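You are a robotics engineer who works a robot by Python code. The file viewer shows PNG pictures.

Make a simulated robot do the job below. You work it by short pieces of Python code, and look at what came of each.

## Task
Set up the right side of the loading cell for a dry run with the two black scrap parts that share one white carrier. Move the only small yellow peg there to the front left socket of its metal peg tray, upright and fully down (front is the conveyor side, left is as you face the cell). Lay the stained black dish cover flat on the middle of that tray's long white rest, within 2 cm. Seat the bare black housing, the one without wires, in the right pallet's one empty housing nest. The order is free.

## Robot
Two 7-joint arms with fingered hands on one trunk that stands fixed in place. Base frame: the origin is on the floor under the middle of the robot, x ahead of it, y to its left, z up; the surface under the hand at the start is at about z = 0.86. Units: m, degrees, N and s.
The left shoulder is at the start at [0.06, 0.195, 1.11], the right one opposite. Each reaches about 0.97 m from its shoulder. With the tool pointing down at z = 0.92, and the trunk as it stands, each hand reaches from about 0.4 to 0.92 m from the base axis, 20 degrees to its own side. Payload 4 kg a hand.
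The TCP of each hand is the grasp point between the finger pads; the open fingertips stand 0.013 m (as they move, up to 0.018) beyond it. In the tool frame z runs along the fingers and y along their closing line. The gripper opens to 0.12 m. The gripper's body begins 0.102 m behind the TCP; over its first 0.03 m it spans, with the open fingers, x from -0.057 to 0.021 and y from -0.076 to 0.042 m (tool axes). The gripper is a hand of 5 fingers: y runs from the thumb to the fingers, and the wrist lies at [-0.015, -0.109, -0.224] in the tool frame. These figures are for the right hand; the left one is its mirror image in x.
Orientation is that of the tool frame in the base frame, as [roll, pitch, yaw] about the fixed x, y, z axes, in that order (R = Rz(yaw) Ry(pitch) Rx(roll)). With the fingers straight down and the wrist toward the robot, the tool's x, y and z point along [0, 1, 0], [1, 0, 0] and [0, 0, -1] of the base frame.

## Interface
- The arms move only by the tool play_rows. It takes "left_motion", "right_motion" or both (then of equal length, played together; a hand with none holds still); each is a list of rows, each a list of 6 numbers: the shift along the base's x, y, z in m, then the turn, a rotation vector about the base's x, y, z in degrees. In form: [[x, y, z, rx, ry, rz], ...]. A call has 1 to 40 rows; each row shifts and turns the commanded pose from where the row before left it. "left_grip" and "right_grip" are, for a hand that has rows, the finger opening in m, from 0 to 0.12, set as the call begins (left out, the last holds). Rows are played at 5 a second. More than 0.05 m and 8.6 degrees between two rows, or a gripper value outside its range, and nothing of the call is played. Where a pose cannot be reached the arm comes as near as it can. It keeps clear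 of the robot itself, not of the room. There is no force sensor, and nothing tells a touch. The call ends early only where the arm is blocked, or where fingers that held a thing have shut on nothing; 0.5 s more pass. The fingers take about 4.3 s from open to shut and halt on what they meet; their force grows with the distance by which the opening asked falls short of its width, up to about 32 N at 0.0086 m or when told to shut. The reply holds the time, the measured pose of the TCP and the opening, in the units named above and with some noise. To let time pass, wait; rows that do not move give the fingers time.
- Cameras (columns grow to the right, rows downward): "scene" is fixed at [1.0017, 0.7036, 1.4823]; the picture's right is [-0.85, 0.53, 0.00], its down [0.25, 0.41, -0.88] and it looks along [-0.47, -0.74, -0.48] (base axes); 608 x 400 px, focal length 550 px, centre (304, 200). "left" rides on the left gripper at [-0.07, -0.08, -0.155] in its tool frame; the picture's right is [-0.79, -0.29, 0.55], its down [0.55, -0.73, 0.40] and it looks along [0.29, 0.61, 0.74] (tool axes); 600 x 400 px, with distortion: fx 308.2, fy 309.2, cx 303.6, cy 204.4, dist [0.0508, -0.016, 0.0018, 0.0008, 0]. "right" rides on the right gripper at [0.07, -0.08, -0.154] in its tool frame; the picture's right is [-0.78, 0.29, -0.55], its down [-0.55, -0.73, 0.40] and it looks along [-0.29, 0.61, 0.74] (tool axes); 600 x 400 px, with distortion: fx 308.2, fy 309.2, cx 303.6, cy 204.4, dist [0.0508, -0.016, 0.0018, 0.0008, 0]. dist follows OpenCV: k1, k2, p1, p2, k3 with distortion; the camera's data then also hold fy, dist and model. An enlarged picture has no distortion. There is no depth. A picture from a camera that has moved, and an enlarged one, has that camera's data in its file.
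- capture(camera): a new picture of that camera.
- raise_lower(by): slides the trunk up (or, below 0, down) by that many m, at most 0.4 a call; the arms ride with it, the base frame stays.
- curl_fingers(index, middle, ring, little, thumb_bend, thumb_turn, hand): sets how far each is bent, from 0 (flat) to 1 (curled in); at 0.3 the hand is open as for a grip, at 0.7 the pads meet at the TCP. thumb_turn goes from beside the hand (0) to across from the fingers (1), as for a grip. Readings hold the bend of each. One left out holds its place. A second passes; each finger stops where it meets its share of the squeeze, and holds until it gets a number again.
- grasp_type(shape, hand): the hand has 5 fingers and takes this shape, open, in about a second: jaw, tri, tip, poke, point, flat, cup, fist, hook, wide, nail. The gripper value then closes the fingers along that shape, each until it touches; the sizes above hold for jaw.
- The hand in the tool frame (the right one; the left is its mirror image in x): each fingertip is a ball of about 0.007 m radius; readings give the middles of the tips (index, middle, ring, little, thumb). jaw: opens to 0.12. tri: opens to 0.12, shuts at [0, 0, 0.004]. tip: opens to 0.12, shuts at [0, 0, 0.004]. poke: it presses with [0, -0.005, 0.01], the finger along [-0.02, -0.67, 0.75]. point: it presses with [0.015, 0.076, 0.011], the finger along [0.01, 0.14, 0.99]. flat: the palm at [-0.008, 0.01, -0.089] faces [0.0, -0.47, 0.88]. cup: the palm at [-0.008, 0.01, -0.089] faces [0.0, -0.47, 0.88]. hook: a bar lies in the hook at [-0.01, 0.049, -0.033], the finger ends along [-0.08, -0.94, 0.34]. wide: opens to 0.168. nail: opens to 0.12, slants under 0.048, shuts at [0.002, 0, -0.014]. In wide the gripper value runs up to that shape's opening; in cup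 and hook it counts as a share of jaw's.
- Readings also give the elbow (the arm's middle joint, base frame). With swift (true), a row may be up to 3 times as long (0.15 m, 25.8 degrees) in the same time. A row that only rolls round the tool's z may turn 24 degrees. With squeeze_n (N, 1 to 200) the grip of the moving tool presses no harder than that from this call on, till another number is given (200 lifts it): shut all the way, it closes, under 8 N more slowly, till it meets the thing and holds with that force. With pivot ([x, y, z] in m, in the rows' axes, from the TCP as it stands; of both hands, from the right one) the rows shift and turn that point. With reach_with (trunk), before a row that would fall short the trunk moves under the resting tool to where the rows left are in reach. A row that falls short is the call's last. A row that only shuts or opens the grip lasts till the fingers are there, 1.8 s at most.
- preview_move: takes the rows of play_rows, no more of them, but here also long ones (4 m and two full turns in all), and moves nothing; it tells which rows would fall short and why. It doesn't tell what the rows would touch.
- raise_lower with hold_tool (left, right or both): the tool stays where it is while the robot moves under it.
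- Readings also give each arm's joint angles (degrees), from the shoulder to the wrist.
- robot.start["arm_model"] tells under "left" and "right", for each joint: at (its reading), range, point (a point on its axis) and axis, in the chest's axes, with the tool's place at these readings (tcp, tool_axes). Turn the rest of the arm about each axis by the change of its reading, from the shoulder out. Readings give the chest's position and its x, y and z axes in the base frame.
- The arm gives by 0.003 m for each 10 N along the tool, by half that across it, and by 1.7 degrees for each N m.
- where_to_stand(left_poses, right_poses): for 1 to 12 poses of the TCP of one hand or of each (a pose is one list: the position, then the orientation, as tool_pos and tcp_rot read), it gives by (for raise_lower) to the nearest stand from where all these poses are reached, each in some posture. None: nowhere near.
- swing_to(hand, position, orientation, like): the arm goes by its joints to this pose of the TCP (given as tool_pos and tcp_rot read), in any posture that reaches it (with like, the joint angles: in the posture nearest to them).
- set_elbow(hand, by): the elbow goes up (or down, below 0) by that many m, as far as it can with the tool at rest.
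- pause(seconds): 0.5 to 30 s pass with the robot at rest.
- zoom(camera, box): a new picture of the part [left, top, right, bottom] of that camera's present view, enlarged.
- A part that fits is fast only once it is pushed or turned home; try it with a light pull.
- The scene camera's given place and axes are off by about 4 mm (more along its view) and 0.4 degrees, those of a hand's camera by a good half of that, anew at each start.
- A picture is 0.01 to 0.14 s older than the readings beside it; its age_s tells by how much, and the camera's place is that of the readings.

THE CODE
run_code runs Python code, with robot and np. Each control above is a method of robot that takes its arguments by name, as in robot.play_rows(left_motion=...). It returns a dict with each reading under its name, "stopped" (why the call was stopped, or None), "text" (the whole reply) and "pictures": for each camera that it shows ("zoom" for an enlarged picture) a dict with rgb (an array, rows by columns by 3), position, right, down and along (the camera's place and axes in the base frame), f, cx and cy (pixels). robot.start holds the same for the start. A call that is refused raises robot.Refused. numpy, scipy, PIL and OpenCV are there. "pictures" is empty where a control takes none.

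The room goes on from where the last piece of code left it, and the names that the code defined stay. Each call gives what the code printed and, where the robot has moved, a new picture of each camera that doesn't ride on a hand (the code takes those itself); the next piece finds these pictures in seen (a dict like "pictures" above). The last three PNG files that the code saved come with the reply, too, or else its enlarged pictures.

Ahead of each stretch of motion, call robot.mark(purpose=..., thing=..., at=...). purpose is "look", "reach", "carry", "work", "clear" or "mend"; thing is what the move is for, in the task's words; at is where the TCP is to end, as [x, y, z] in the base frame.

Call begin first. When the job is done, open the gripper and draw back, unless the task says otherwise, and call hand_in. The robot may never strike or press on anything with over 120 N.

Request:
begin()

```text
The code runs in /workdir/runs/start0.
time_s: 0.0
left_tool_pos: [0.5726, 0.4063, 1.1441]
left_tcp_rot: [-180.0, 0.0, 89.9]
left_gripper_width: 0.1195
left_shape: jaw
left_bend: [0.3, 0.3, 0.3, 0.3, 0.3, 0.97]
left_fingertips: [[-0.0063, 0.067, 0.0045], [0.0108, 0.0667, 0.0049], [0.028, 0.0677, -0.0007], [0.0425, 0.0685, -0.0178], [0.0, -0.0665, 0.0022]]
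left_joint angles: [9.1, 3.5, 0.5, 100.4, -17.4, 37.1, -5.3]
left_elbow: [0.1148, 0.3226, 1.4337]
right_tool_pos: [0.6226, -0.2122, 1.2203]
right_tcp_rot: [-179.9, 0.0, 90.0]
right_gripper_width: 0.1198
right_shape: jaw
right_bend: [0.3, 0.3, 0.3, 0.3, 0.3, 0.97]
right_fingertips: [[0.006, 0.0674, 0.0054], [-0.0113, 0.0673, 0.0053], [-0.0275, 0.0687, -0.0001], [-0.0426, 0.069, -0.018], [0.0003, -0.0664, 0.0026]]
right_joint angles: [-17.5, 9.4, -0.5, 94.9, -35.9, 48.2, 28.1]
right_elbow: [0.1497, -0.2869, 1.4397]
trunk travel left (down, up): [-0.532, 0.058]
chest position: [0.0014, 0.0003, 1.1086]
chest axes: [[1.0, 0.0, -0.0016], [0.0, 1.0, -0.0004], [0.0016, 0.0004, 1.0]]
at 0 s; pictures: scene
```

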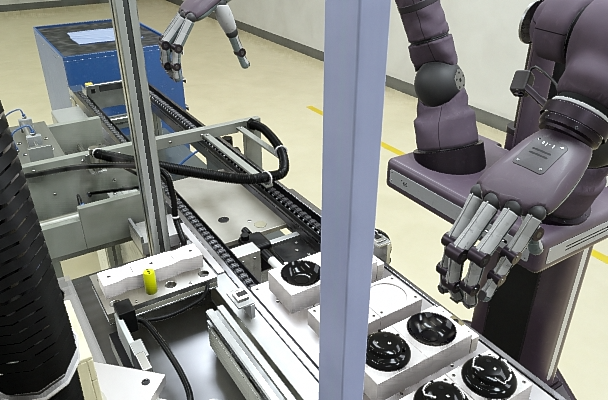

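```python
from PIL import Image
import json
print(robot.start.keys())
print(robot.start['arm_model'])
def save(p,name,scale=1):
    im=Image.fromarray(np.asarray(p['rgb']).astype(np.uint8))
    if scale!=1: im=im.resize((int(im.width*scale),int(im.height*scale)),Image.LANCZOS)
    im.save(name)
P={}
for c in ['scene','left','right']:
    r=robot.capture(camera=c)
    p=r['pictures'][c]; P[c+'0']=p
    print({k:v for k,v in p.items() if k!='rgb'})
    save(p,c+'0.png',2)
```

```text
dict_keys(['stopped', 'text', 'time_s', 'left_tool_pos', 'left_tcp_rot', 'left_gripper_width', 'left_shape', 'left_bend', 'left_fingertips', 'left_joint angles', 'left_elbow', 'right_tool_pos', 'right_tcp_rot', 'right_gripper_width', 'right_shape', 'right_bend', 'right_fingertips', 'right_joint angles', 'right_elbow', 'trunk travel left (down, up)', 'chest position', 'chest axes', 'pictures', 'arm_model'])
{'left': {'at': [9.13, 3.49, 0.46, 100.36, -17.38, 37.1, -5.26], 'range': [[-129.0, 129.0], [-84.0, 118.0], [-147.0, 147.0], [2.0, 147.0], [-164.0, 164.0], [-115.0, 115.0], [-172.0, 172.0]], 'point': [[0.0585, 0.1373, -0.1557], [0.0582, 0.1942, 0.0005], [0.0644, 0.2313, 0.0992], [0.116, 0.3224, 0.3257], [0.2336, 0.3425, 0.3286], [0.4598, 0.4205, 0.2593], [0.5021, 0.4205, 0.2035]], 'axis': [[-0.0015, 0.3425, 0.9395], [-0.1581, 0.9276, -0.3385], [-0.0586, -0.351, -0.9346], [-0.1503, 0.9286, -0.3393], [-0.9603, -0.0555, 0.2735], [-0.0732, 0.9958, -0.055], [-0.6035, -0.0003, 0.7974]], 'slides': [False, False, False, False, False, False, False], 'tcp': [0.5689, 0.4055, 0.0358], 'tool_axes': [[-0.0001, 1.0, 0.0003], [1.0, 0.0001, 0.0021], [0.0021, 0.0003, -1.0]]}, 'right': {'at': [-17.52, 9.39, -0.51, 94.94, -35.86, 48.23, 28.06], 'range': [[-129.0, 129.0], [-84.0, 118.0], [-147.0, 147.0], [2.0,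 147.0], [-164.0, 164.0], [-115.0, 115.0], [-172.0, 172.0]], 'point': [[0.0585, -0.138, -0.1558], [0.0582, -0.1951, 0.0003], [0.0745, -0.226, 0.1001], [0.148, -0.2858, 0.3308], [0.2618, -0.256, 0.3509], [0.509, -0.2288, 0.3371], [0.5513, -0.2288, 0.2813]], 'axis': [[0.0015, 0.3433, -0.9393], [-0.3016, 0.8957, 0.3269], [0.1541, -0.2925, 0.9438], [-0.2932, 0.8986, 0.3264], [0.9268, 0.351, -0.1338], [-0.3752, 0.8825, -0.2836], [0.6036, 0.0004, -0.7973]], 'slides': [False, False, False, False, False, False, False], 'tcp': [0.6182, -0.2137, 0.1137], 'tool_axes': [[-0.0001, 1.0, 0.0004], [1.0, 0.0001, 0.0022], [0.0022, 0.0004, -1.0]]}}
{'position': array([1.0017, 0.7036, 1.4823]), 'right': array([-0.848 ,  0.5301,  0.    ]), 'down': array([ 0.2541,  0.4064, -0.8776]), 'along': array([-0.4652, -0.7442, -0.4793]), 'f': 549.5, 'cx': 304.0, 'cy': 200.0, 'age_s': 0.014}
{'position': array([0.4939, 0.3377, 1.2987]), 'right': array([-0.2919, -0.785 , -0.5463]), 'down': array([-0.7352,  0.5496, -0.3967]), 'along': array([ 0.6117,  0.2859, -0.7376]), 'f': 308.2, 'cx': 303.6, 'cy': 204.4, 'fy': 309.2, 'dist': array([ 0.0508, -0.016 ,  0.0018,  0.0008,  0.    ]), 'model': 'radial', 'age_s': 0.026}
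{'position': array([ 0.5426, -0.1427,  1.3748]), 'right': array([ 0.2926, -0.7845,  0.5467]), 'down': array([-0.7354, -0.55  , -0.3958]), 'along': array([ 0.6112, -0.2862, -0.7378]), 'f': 308.2, 'cx': 303.6, 'cy': 204.4, 'fy': 309.2, 'dist': array([ 0.0508, -0.016 ,  0.0018,  0.0008,  0.    ]), 'model': 'radial', 'age_s': 0.041}
at 0 s; pictures: scene0.png, left0.png, right0.png
```

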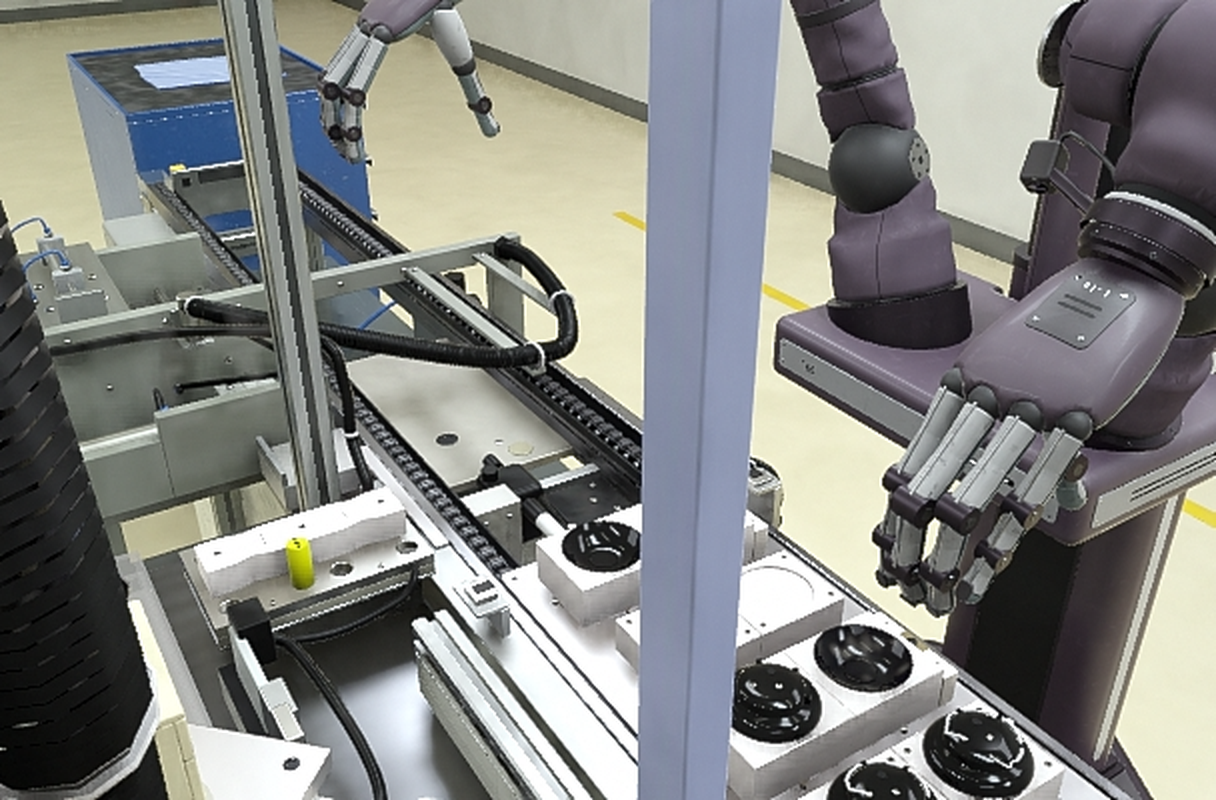

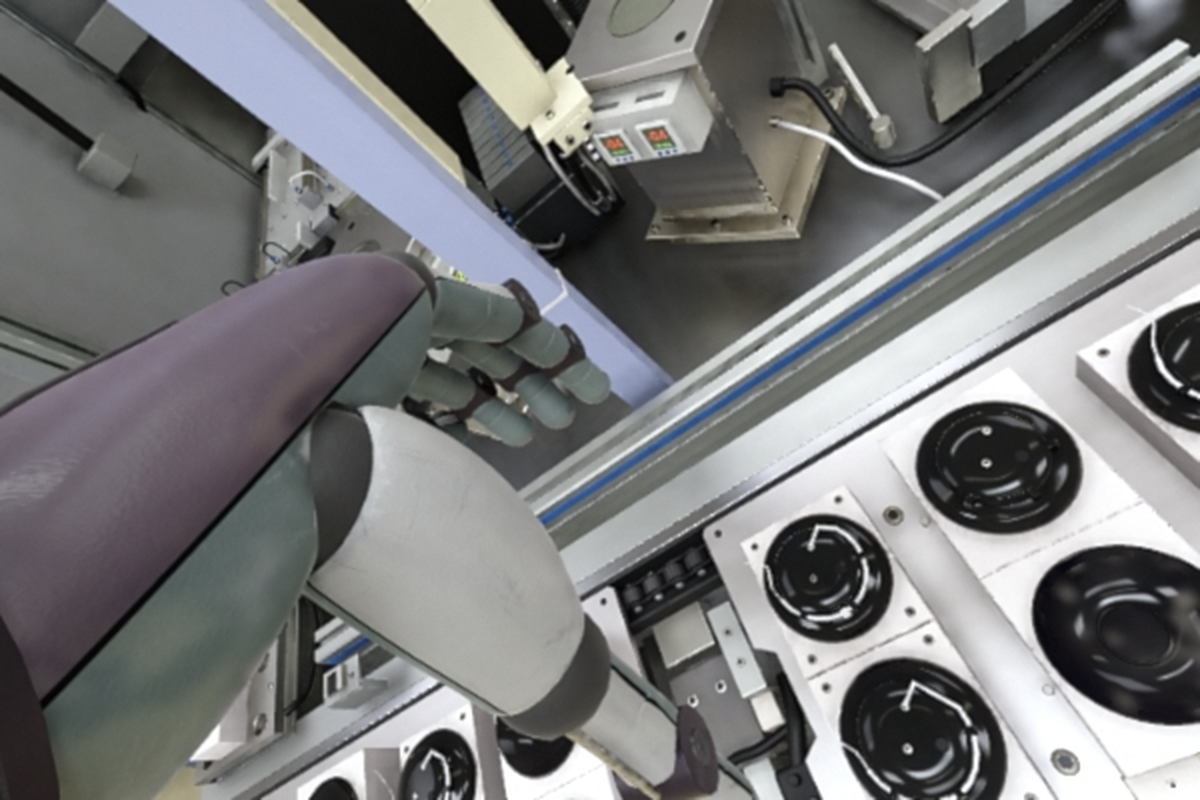

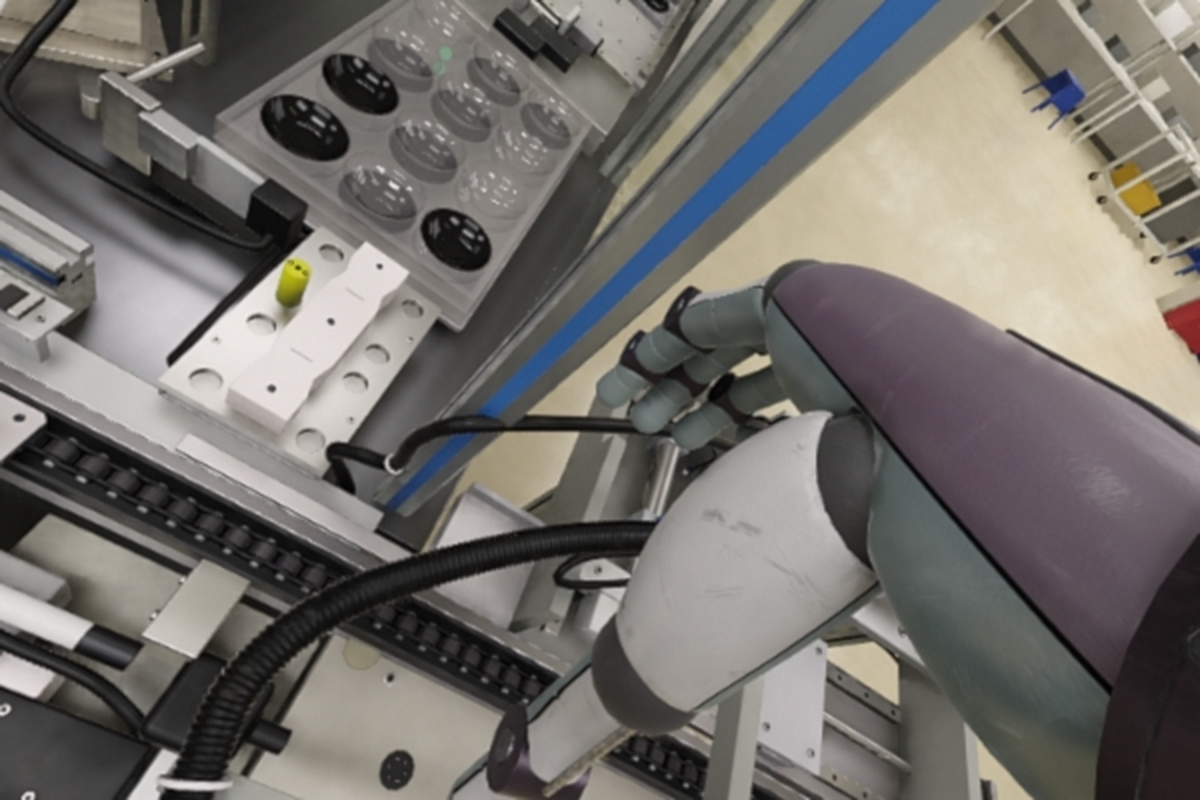

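```python
def zoom(cam,box,name):
    r=robot.zoom(camera=cam,box=box); p=r['pictures']['zoom']; P[name]=p
    print(name,p['rgb'].shape,{k:v for k,v in p.items() if k!='rgb'})
    save(p,name+'.png',2 if p['rgb'].shape[1]<700 else 1)
    return p
zoom('scene',[70,220,250,340],'s_tray')
zoom('scene',[240,220,420,340],'s_pal1')
zoom('scene',[350,260,560,400],'s_pal2')
```

```text
s_tray (400, 608, 3) {'position': array([1.0017, 0.7036, 1.4823]), 'right': array([-0.848 ,  0.5301,  0.    ]), 'down': array([ 0.2541,  0.4064, -0.8776]), 'along': array([-0.4652, -0.7442, -0.4793]), 'f': 1831.7, 'cx': 784.0, 'cy': -66.7, 'age_s': 0.014}
s_pal1 (400, 608, 3) {'position': array([1.0017, 0.7036, 1.4823]), 'right': array([-0.848 ,  0.5301,  0.    ]), 'down': array([ 0.2541,  0.4064, -0.8776]), 'along': array([-0.4652, -0.7442, -0.4793]), 'f': 1831.7, 'cx': 217.3, 'cy': -66.7, 'age_s': 0.014}
s_pal2 (400, 608, 3) {'position': array([1.0017, 0.7036, 1.4823]), 'right': array([-0.848 ,  0.5301,  0.    ]), 'down': array([ 0.2541,  0.4064, -0.8776]), 'along': array([-0.4652, -0.7442, -0.4793]), 'f': 1570.0, 'cx': -127.4, 'cy': -171.4, 'age_s': 0.014}
at 0 s; pictures: s_tray.png, s_pal1.png, s_pal2.png
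```

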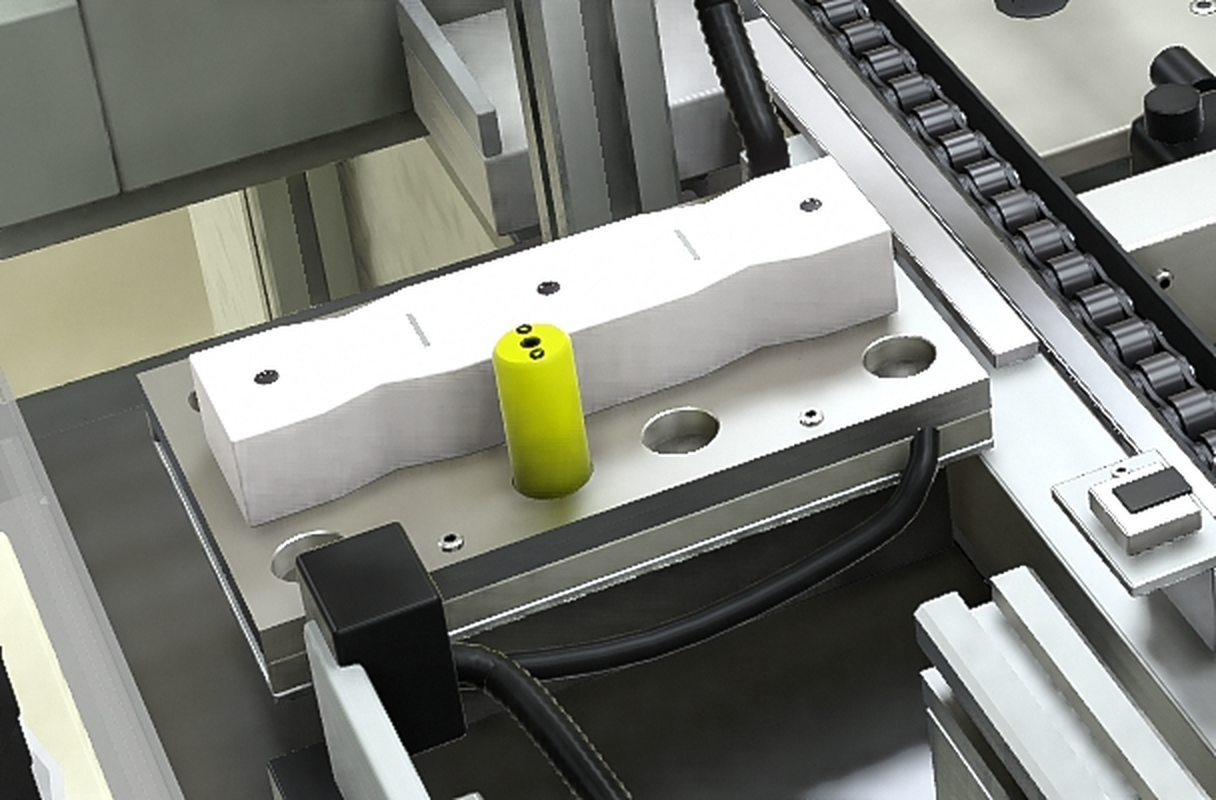

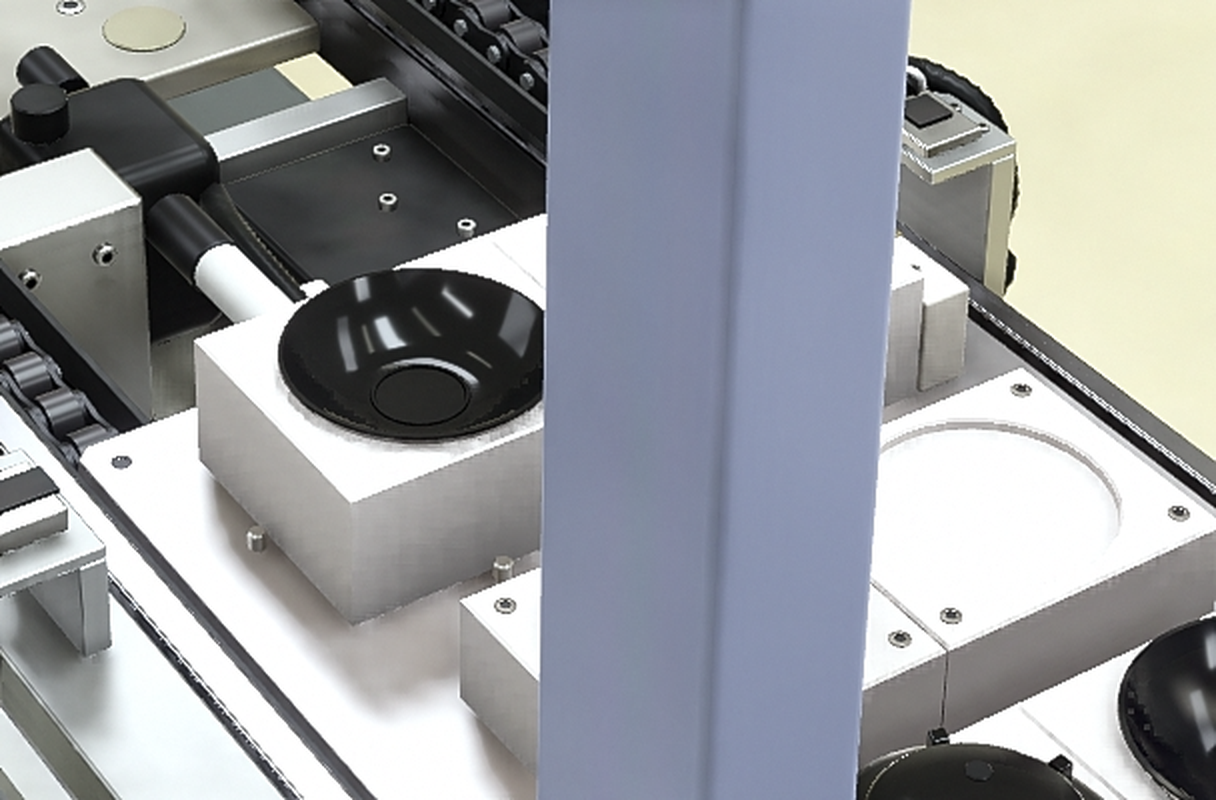

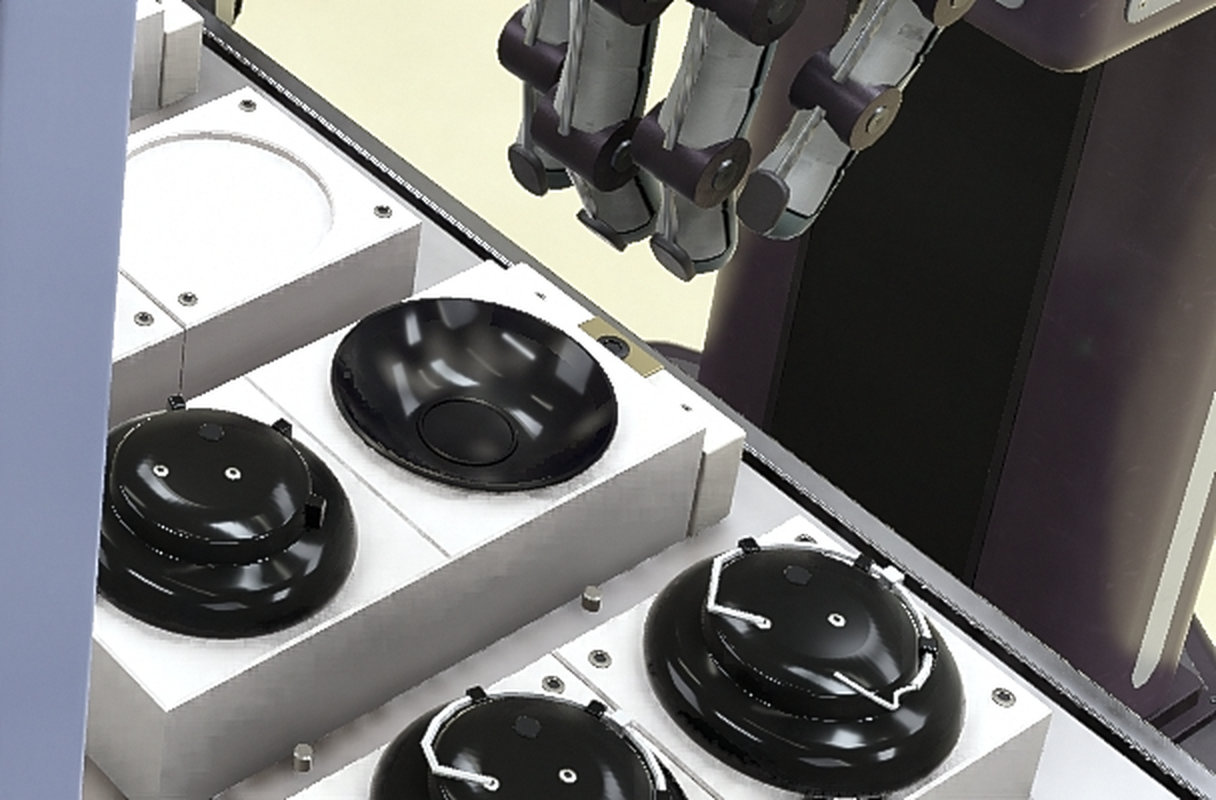

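```python
zoom('left',[420,170,600,290],'l_house')
zoom('left',[420,260,600,380],'l_dish')
zoom('right',[60,100,270,240],'r_tray')
```

```text
l_house (396, 600, 3) {'position': array([0.4939, 0.3377, 1.2987]), 'right': array([-0.2919, -0.785 , -0.5463]), 'down': array([-0.7352,  0.5496, -0.3967]), 'along': array([ 0.6117,  0.2859, -0.7376]), 'f': 1030.6, 'cx': -371.5, 'cy': 114.1, 'age_s': 0.026}
l_dish (396, 600, 3) {'position': array([0.4939, 0.3377, 1.2987]), 'right': array([-0.2919, -0.785 , -0.5463]), 'down': array([-0.7352,  0.5496, -0.3967]), 'along': array([ 0.6117,  0.2859, -0.7376]), 'f': 1034.1, 'cx': -371.3, 'cy': -178.1, 'age_s': 0.026}
r_tray (396, 600, 3) {'position': array([ 0.5426, -0.1427,  1.3748]), 'right': array([ 0.2926, -0.7845,  0.5467]), 'down': array([-0.7354, -0.55  , -0.3958]), 'along': array([ 0.6112, -0.2862, -0.7378]), 'f': 877.1, 'cx': 686.5, 'cy': 294.7, 'age_s': 0.041}
at 0 s; pictures: l_house.png, l_dish.png, r_tray.png
```

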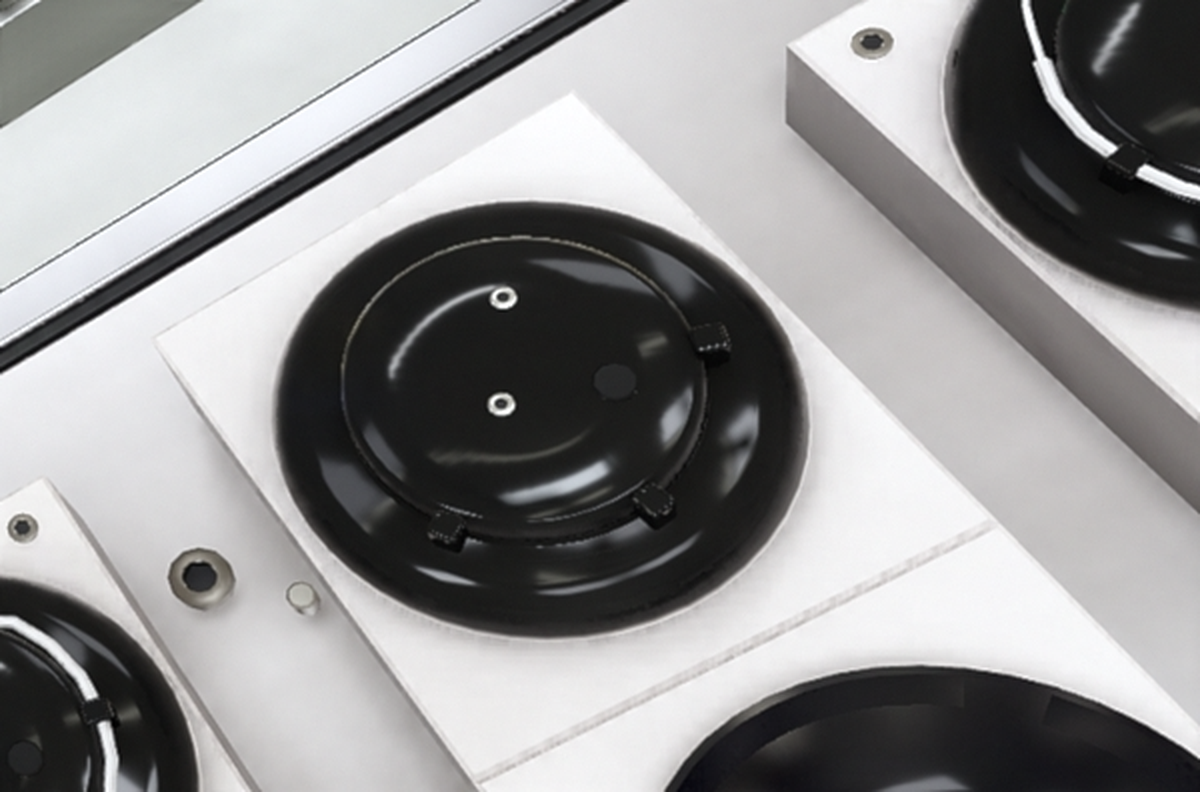

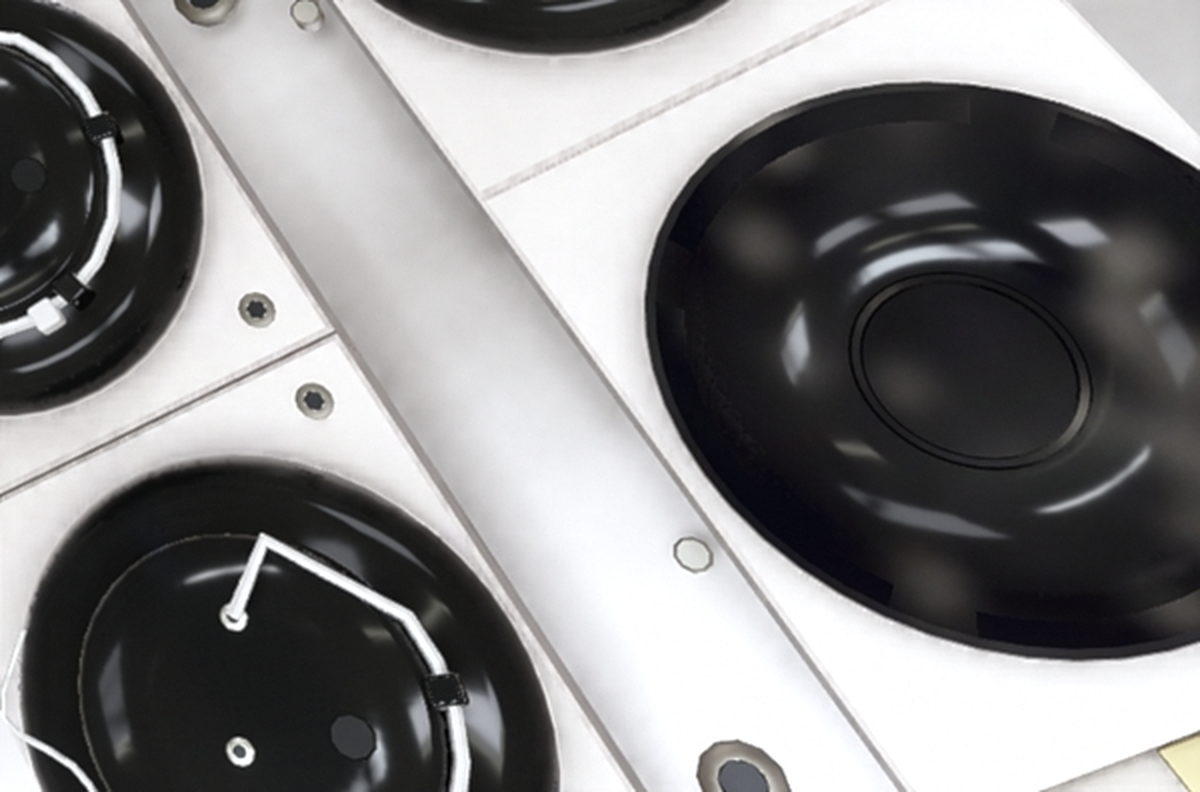

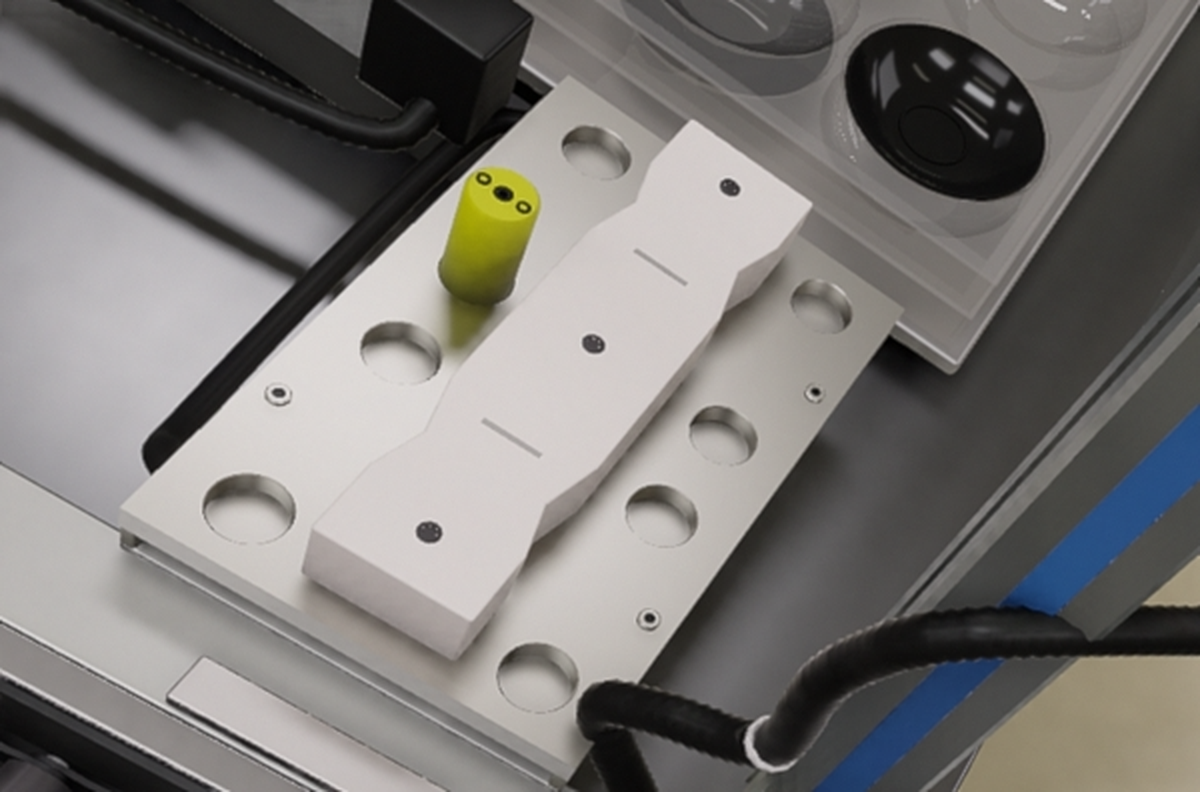

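```python
import cv2
from scipy.spatial.transform import Rotation as Rot
from scipy.optimize import least_squares
np.set_printoptions(precision=4,suppress=True,linewidth=160)
def KD(p):
    K=np.array([[p['f'],0,p['cx']],[0,p.get('fy',p['f']),p['cy']],[0,0,1.]])
    D=np.array(p['dist'],float) if 'dist' in p else np.zeros(5)
    return K,D
def Rc(p):
    M=np.array([p['right'],p['down'],p['along']],float).T
    U,_,Vt=np.linalg.svd(M); return U@Vt
def ray(p,uv,s=2):
    if isinstance(p,str): p=P[p]
    K,D=KD(p)
    x=cv2.undistortPoints(np.array([[[uv[0]/s,uv[1]/s]]],float),K,D)[0,0]
    d=Rc(p)@np.array([x[0],x[1],1]); return np.array(p['position'],float),d/np.linalg.norm(d)
def proj(p,X,s=2):
    if isinstance(p,str): p=P[p]
    K,D=KD(p); X=np.atleast_2d(np.array(X,float))
    Xc=(X-np.array(p['position']))@Rc(p)
    uv=cv2.projectPoints(Xc,np.zeros(3),np.zeros(3),K,D)[0][:,0]
    return uv*s
def tri(*obs):
    A=np.zeros((3,3));b=np.zeros(3);rs=[ray(*o) for o in obs]
    for o,d in rs:
        M=np.eye(3)-np.outer(d,d);A+=M;b+=M@o
    X=np.linalg.solve(A,b)
    return X,[round(float(np.linalg.norm(np.cross(X-o,d))),4) for o,d in rs]
def onz(p,uv,z,s=2):
    o,d=ray(p,uv,s); return o+d*(z-o[2])/d[2]
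F={'pegtop':((530,343),(503,193)),'sockFL':((899,356),(249,509)),'sock2':((680,430),(400,352)),
'screwF':((811,415),(278,393)),'restF':((810,205),(429,531)),'restM':((548,288),(593,343)),'restB':((266,377),(729,187)),
'trayFL':((989,376),(121,507)),'restFLtop':((891,230),(313,529)),'restFRtop':((829,156),(470,621)),'restBLtop':((234,441),(691,120)),'restBRtop':((190,354),(812,205)),'trayBR':((138,376),(903,309))}
for k,(a,b) in F.items(): print(k,*tri(('s_tray',a),('r_tray',b)))
F={'h_e1':((161,470),(503,297)),'h_e2':((233,473),(501,404)),'h_dot':((211,431),(615,382)),'carBL':((165,712),(157,338)),'lineL':((449,555),(478,782)),'lineR':((246,378),(992,524)),'pin':((303,750),(301,595))}
for k,(a,b) in F.items(): print(k,*tri(('s_pal2',a),('l_house',b)))
F={'dishc':((467,431),(970,370)),'pin2':((592,592),(692,553)),'scr1':((599,658),(314,400)),'scr2':((553,684),(256,309)),'w_e2':((837,620),(240,751)),'w_dot':((797,574),(353,737))}
for k,(a,b) in F.items(): print(k,*tri(('s_pal2',a),('l_dish',b)))
```

```text
pegtop [ 0.8311 -0.0399  0.9571] [0.0012, 0.0012]
sockFL [ 0.7392 -0.04    0.9177] [0.0012, 0.0012]
sock2 [ 0.7979 -0.0399  0.9176] [0.0014, 0.0014]
screwF [ 0.7686 -0.0265  0.9193] [0.0011, 0.0011]
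restF [ 0.7455 -0.0781  0.9449] [0.0012, 0.0012]
restM [ 0.8157 -0.0782  0.9445] [0.0013, 0.0013]
restB [ 0.8859 -0.0783  0.9441] [0.0015, 0.0015]
trayFL [ 0.7234 -0.0197  0.9179] [0.0009, 0.0009]
restFLtop [ 0.7315 -0.0585  0.9434] [0.0009, 0.0009]
restFRtop [ 0.7318 -0.0982  0.9442] [0.0016, 0.0016]
restBLtop [ 0.899  -0.0583  0.9431] [0.0013, 0.0013]
restBRtop [ 0.8991 -0.0988  0.9433] [0.0016, 0.0016]
trayBR [ 0.9077 -0.1367  0.9161] [0.0015, 0.0015]
h_e1 [0.6231 0.2837 0.9598] [0.0007, 0.0007]
h_e2 [0.6092 0.2935 0.9597] [0.0009, 0.0009]
h_dot [0.6042 0.2796 0.9593] [0.001, 0.001]
carBL [0.655  0.3272 0.9385] [0.0007, 0.0007]
lineL [0.5687 0.3269 0.9403] [0.0013, 0.0013]
lineR [0.5689 0.2523 0.939 ] [0.0006, 0.0006]
pin [0.6147 0.3318 0.9071] [0.001, 0.001]
dishc [0.5257 0.2891 0.9287] [0.0012, 0.0012]
pin2 [0.5207 0.3315 0.9069] [0.0012, 0.0012]
scr1 [0.5557 0.3638 0.9324] [0.0012, 0.0012]
scr2 [0.5705 0.3639 0.9326] [0.0011, 0.0011]
w_e2 [0.5174 0.3961 0.9519] [0.0013, 0.0013]
w_dot [0.5139 0.3816 0.9518] [0.0014, 0.0014]
at 0 s; pictures: none, as the robot has not moved
```

```python
zoom('scene',[395,300,470,355],'s_dish')
zoom('scene',[352,322,427,377],'s_house')
zoom('scene',[355,270,435,325],'s_nest')
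```

```text
s_dish (400, 608, 3) {'position': array([1.0017, 0.7036, 1.4823]), 'right': array([-0.848 ,  0.5301,  0.    ]), 'down': array([ 0.2541,  0.4064, -0.8776]), 'along': array([-0.4652, -0.7442, -0.4793]), 'f': 3996.3, 'cx': -630.5, 'cy': -727.3, 'age_s': 0.014}
s_house (400, 608, 3) {'position': array([1.0017, 0.7036, 1.4823]), 'right': array([-0.848 ,  0.5301,  0.    ]), 'down': array([ 0.2541,  0.4064, -0.8776]), 'along': array([-0.4652, -0.7442, -0.4793]), 'f': 3996.3, 'cx': -317.8, 'cy': -887.3, 'age_s': 0.014}
s_nest (400, 608, 3) {'position': array([1.0017, 0.7036, 1.4823]), 'right': array([-0.848 ,  0.5301,  0.    ]), 'down': array([ 0.2541,  0.4064, -0.8776]), 'along': array([-0.4652, -0.7442, -0.4793]), 'f': 3996.3, 'cx': -357.8, 'cy': -509.1, 'age_s': 0.014}
at 0 s; pictures: s_dish.png, s_house.png, s_nest.png
```

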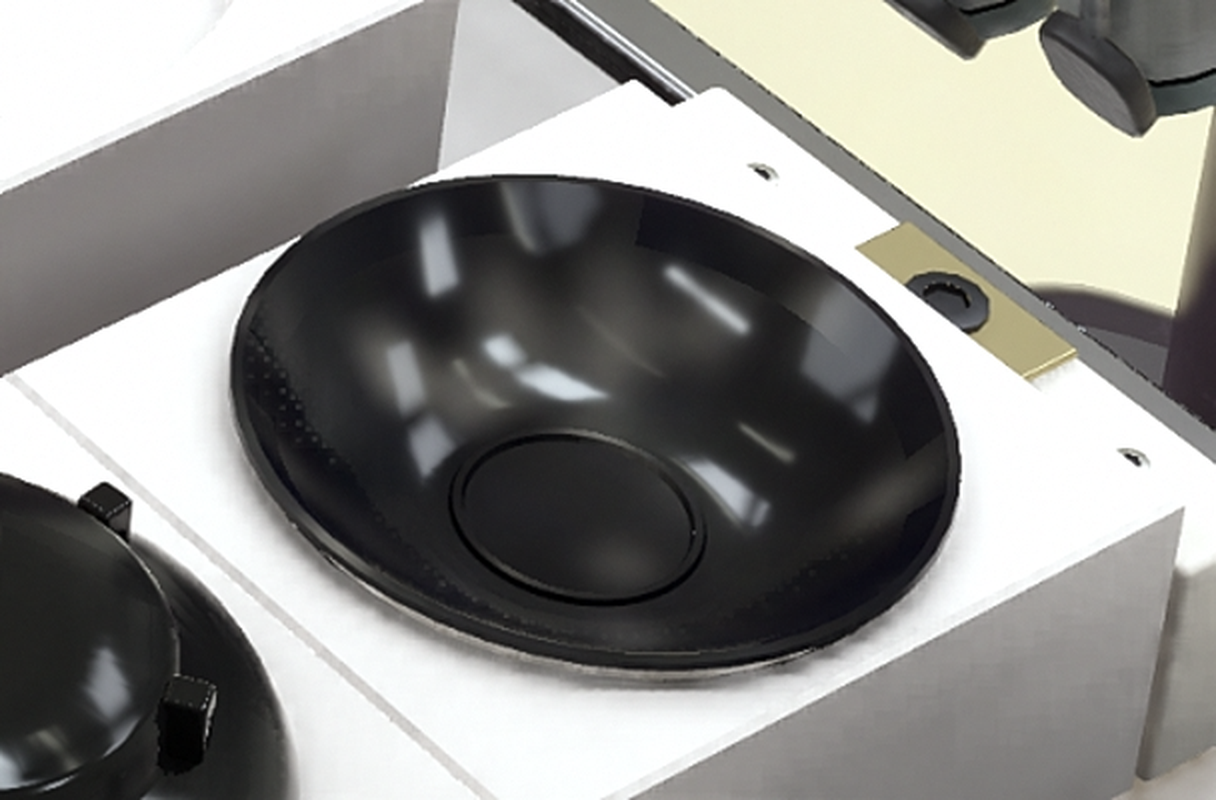

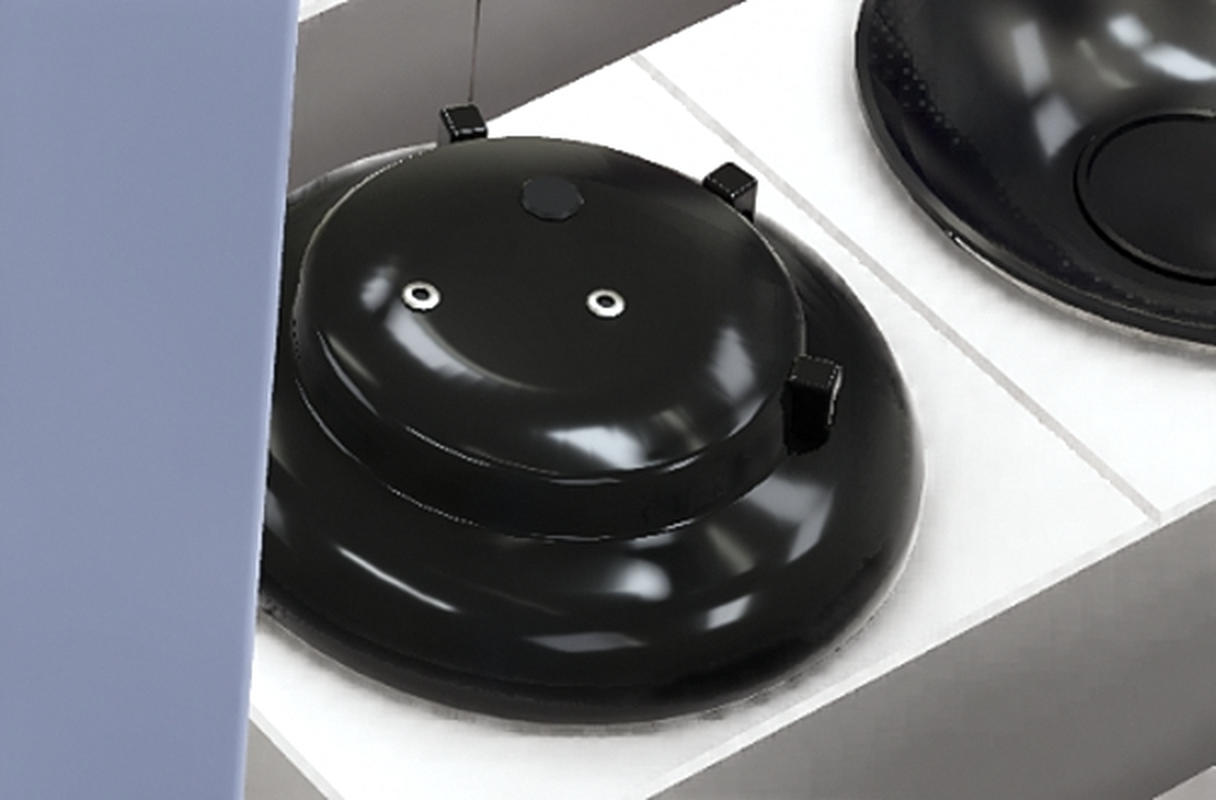

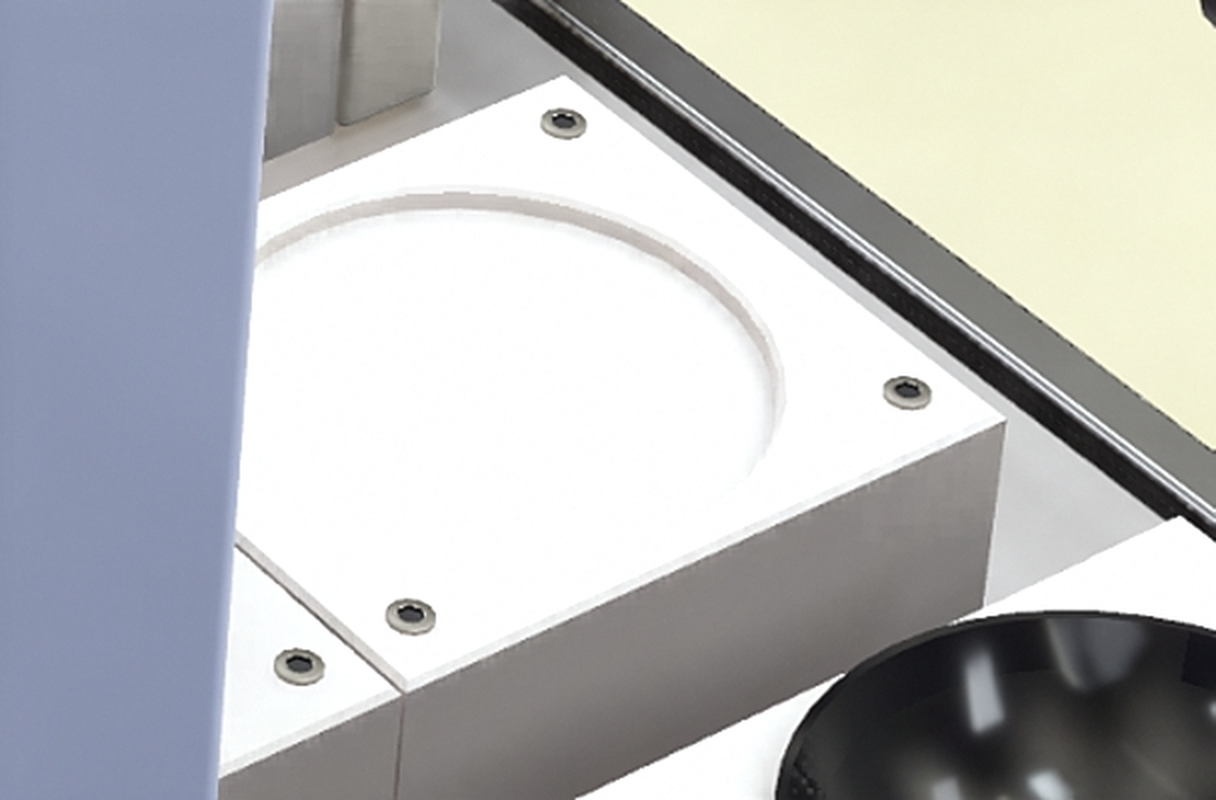

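```python
def fitcirc(obs,x0,fixz=None):
    def res(x):
        z=x[2] if fixz is None else fixz
        out=[]
        for n,pts in obs:
            for uv in pts:
                X=onz(n,uv,z); out.append(np.hypot(X[0]-x[0],X[1]-x[1])-x[3])
        if fixz is not None: out.append(x[2]-fixz)
        return out
    r=least_squares(res,x0); return r.x,np.abs(r.fun).max()
ds=[(232,370),(262,275),(330,218),(420,185),(520,175),(640,188),(760,228),(870,298),(935,380),(960,470),(945,530)]
dl=[(646,310),(665,215),(720,148),(800,104),(900,82),(1000,88),(1100,118),(1190,165),(665,405),(720,490),(800,565),(900,625),(1000,654),(1100,659),(1190,647)]
print('dish',fitcirc([('s_dish',ds),('l_dish',dl)],[0.52,0.29,0.945,0.035]))
for z in [0.941,0.943,0.945,0.947]:
    print(z,fitcirc([('s_dish',ds)],[0.52,0.29,0.945,0.035],z),fitcirc([('l_dish',dl)],[0.52,0.29,0.945,0.035],z))
hs=[(300,290),(320,225),(370,175),(420,150),(520,136),(620,150),(700,185),(770,245),(803,310),(780,400),(700,460),(600,480),(500,468),(410,428),(330,360)]
hl=[(342,380),(360,315),(410,265),(470,240),(530,237),(600,256),(660,295),(706,390),(690,450),(610,510),(540,520),(400,485),(355,430)]
print('drumtop',fitcirc([('s_house',hs),('l_house',hl)],[0.61,0.29,0.955,0.025]))
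hs2=[(300,360),(330,430),(400,490),(470,522),(560,540),(640,535),(700,517)]
for z in [0.945,0.947,0.949]: print('drumbot',fitcirc([('s_house',hs2)],[0.61,0.29,0.955,0.025],z))
hs3=[(262,595),(320,645),(400,690),(500,718),(600,725),(700,712),(800,670),(880,595),(920,490)]
hl3=[(275,420),(290,335),(350,255),(430,213),(520,200),(620,215),(700,258),(770,325),(807,420),(790,510),(730,580),(650,622),(550,637),(450,620),(360,572),(295,495)]
print('base',fitcirc([('s_house',hs3),('l_house',hl3)],[0.61,0.29,0.94,0.033]))
for uv in [(564,122),(907,391),(411,615),(299,665)]: print('nest screw',onz('s_nest',uv,0.9325))
for uv in [(566,75),(1005,421),(402,692)]: print('nest corner',onz('s_nest',uv,0.9315))
ns=[(257,250),(320,217),(400,197),(470,193),(560,205),(650,237),(720,282),(765,335),(782,400),(770,445)]
print('nest',fitcirc([('s_nest',ns)],[0.52,0.19,0.93,0.033],0.9315))
print(tri(('s_pal1',(505,605)),('l_house',(872,43))))
print(onz('l_house',(872,43),0.9325),onz('l_house',(788,47),0.9315),onz('s_pal1',(505,605),0.9325))
```

```text
dish (array([0.5255, 0.2892, 0.9421, 0.0357]), np.float64(0.0018932511049501999))
0.941 (array([0.5249, 0.2869, 0.941 , 0.0353]), np.float64(0.00015005454287943254)) (array([0.5253, 0.29  , 0.941 , 0.0357]), np.float64(0.000278398361729007))
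0.943 (array([0.5266, 0.2884, 0.943 , 0.0352]), np.float64(0.00014949822676996183)) (array([0.5251, 0.2902, 0.943 , 0.0355]), np.float64(0.00027684182112412))
0.945 (array([0.5284, 0.29  , 0.945 , 0.035 ]), np.float64(0.00014894325869778402)) (array([0.5249, 0.2905, 0.945 , 0.0353]), np.float64(0.0002752852722010604))
0.947 (array([0.5301, 0.2915, 0.947 , 0.0349]), np.float64(0.00014839124209493904)) (array([0.5247, 0.2908, 0.947 , 0.0351]), np.float64(0.00027372871535805837))
drumtop (array([0.6121, 0.2895, 0.9581, 0.0229]), np.float64(0.0013675450274692573))
drumbot (array([0.6078, 0.2839, 0.945 , 0.0235]), np.float64(9.513862217072275e-05))
drumbot (array([0.6093, 0.2855, 0.947 , 0.0234]), np.float64(9.478409050546824e-05))
drumbot (array([0.6107, 0.287 , 0.949 , 0.0233]), np.float64(9.4430087852055e-05))
base (array([0.6124, 0.29  , 0.9421, 0.0354]), np.float64(0.0013849574621779895))
nest screw [0.4881 0.1567 0.9325]
nest screw [0.4879 0.2137 0.9325]
nest screw [0.5569 0.2141 0.9325]
nest screw [0.5718 0.2141 0.9325]
nest corner [0.4812 0.1489 0.9315]
nest corner [0.4815 0.2223 0.9315]
nest corner [0.5646 0.2221 0.9315]
nest (array([0.5227, 0.1859, 0.9315, 0.0312]), np.float64(0.00012365182124124754))
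(array([0.6476, 0.2001, 0.9486]), [0.0224, 0.0224])
[0.6394 0.215  0.9325] [0.6461 0.2233 0.9315] [0.6412 0.1572 0.9325]
at 0 s; pictures: none, as the robot has not moved
```

```python
zoom('scene',[140,0,275,90],'s_rhand')
zoom('scene',[410,220,545,310],'s_lhand')
zoom('right',[270,130,420,230],'r_fing')
```

```text
s_rhand (400, 608, 3) {'position': array([1.0017, 0.7036, 1.4823]), 'right': array([-0.848 ,  0.5301,  0.    ]), 'down': array([ 0.2541,  0.4064, -0.8776]), 'along': array([-0.4652, -0.7442, -0.4793]), 'f': 2442.2, 'cx': 732.9, 'cy': 888.9, 'age_s': 0.014}
s_lhand (400, 608, 3) {'position': array([1.0017, 0.7036, 1.4823]), 'right': array([-0.848 ,  0.5301,  0.    ]), 'down': array([ 0.2541,  0.4064, -0.8776]), 'along': array([-0.4652, -0.7442, -0.4793]), 'f': 2442.2, 'cx': -467.1, 'cy': -88.9, 'age_s': 0.014}
r_fing (396, 600, 3) {'position': array([ 0.5426, -0.1427,  1.3748]), 'right': array([ 0.2926, -0.7845,  0.5467]), 'down': array([-0.7354, -0.55  , -0.3958]), 'along': array([ 0.6112, -0.2862, -0.7378]), 'f': 1225.5, 'cx': 137.1, 'cy': 294.2, 'age_s': 0.041}
at 0 s; pictures: s_rhand.png, s_lhand.png, r_fing.png
```

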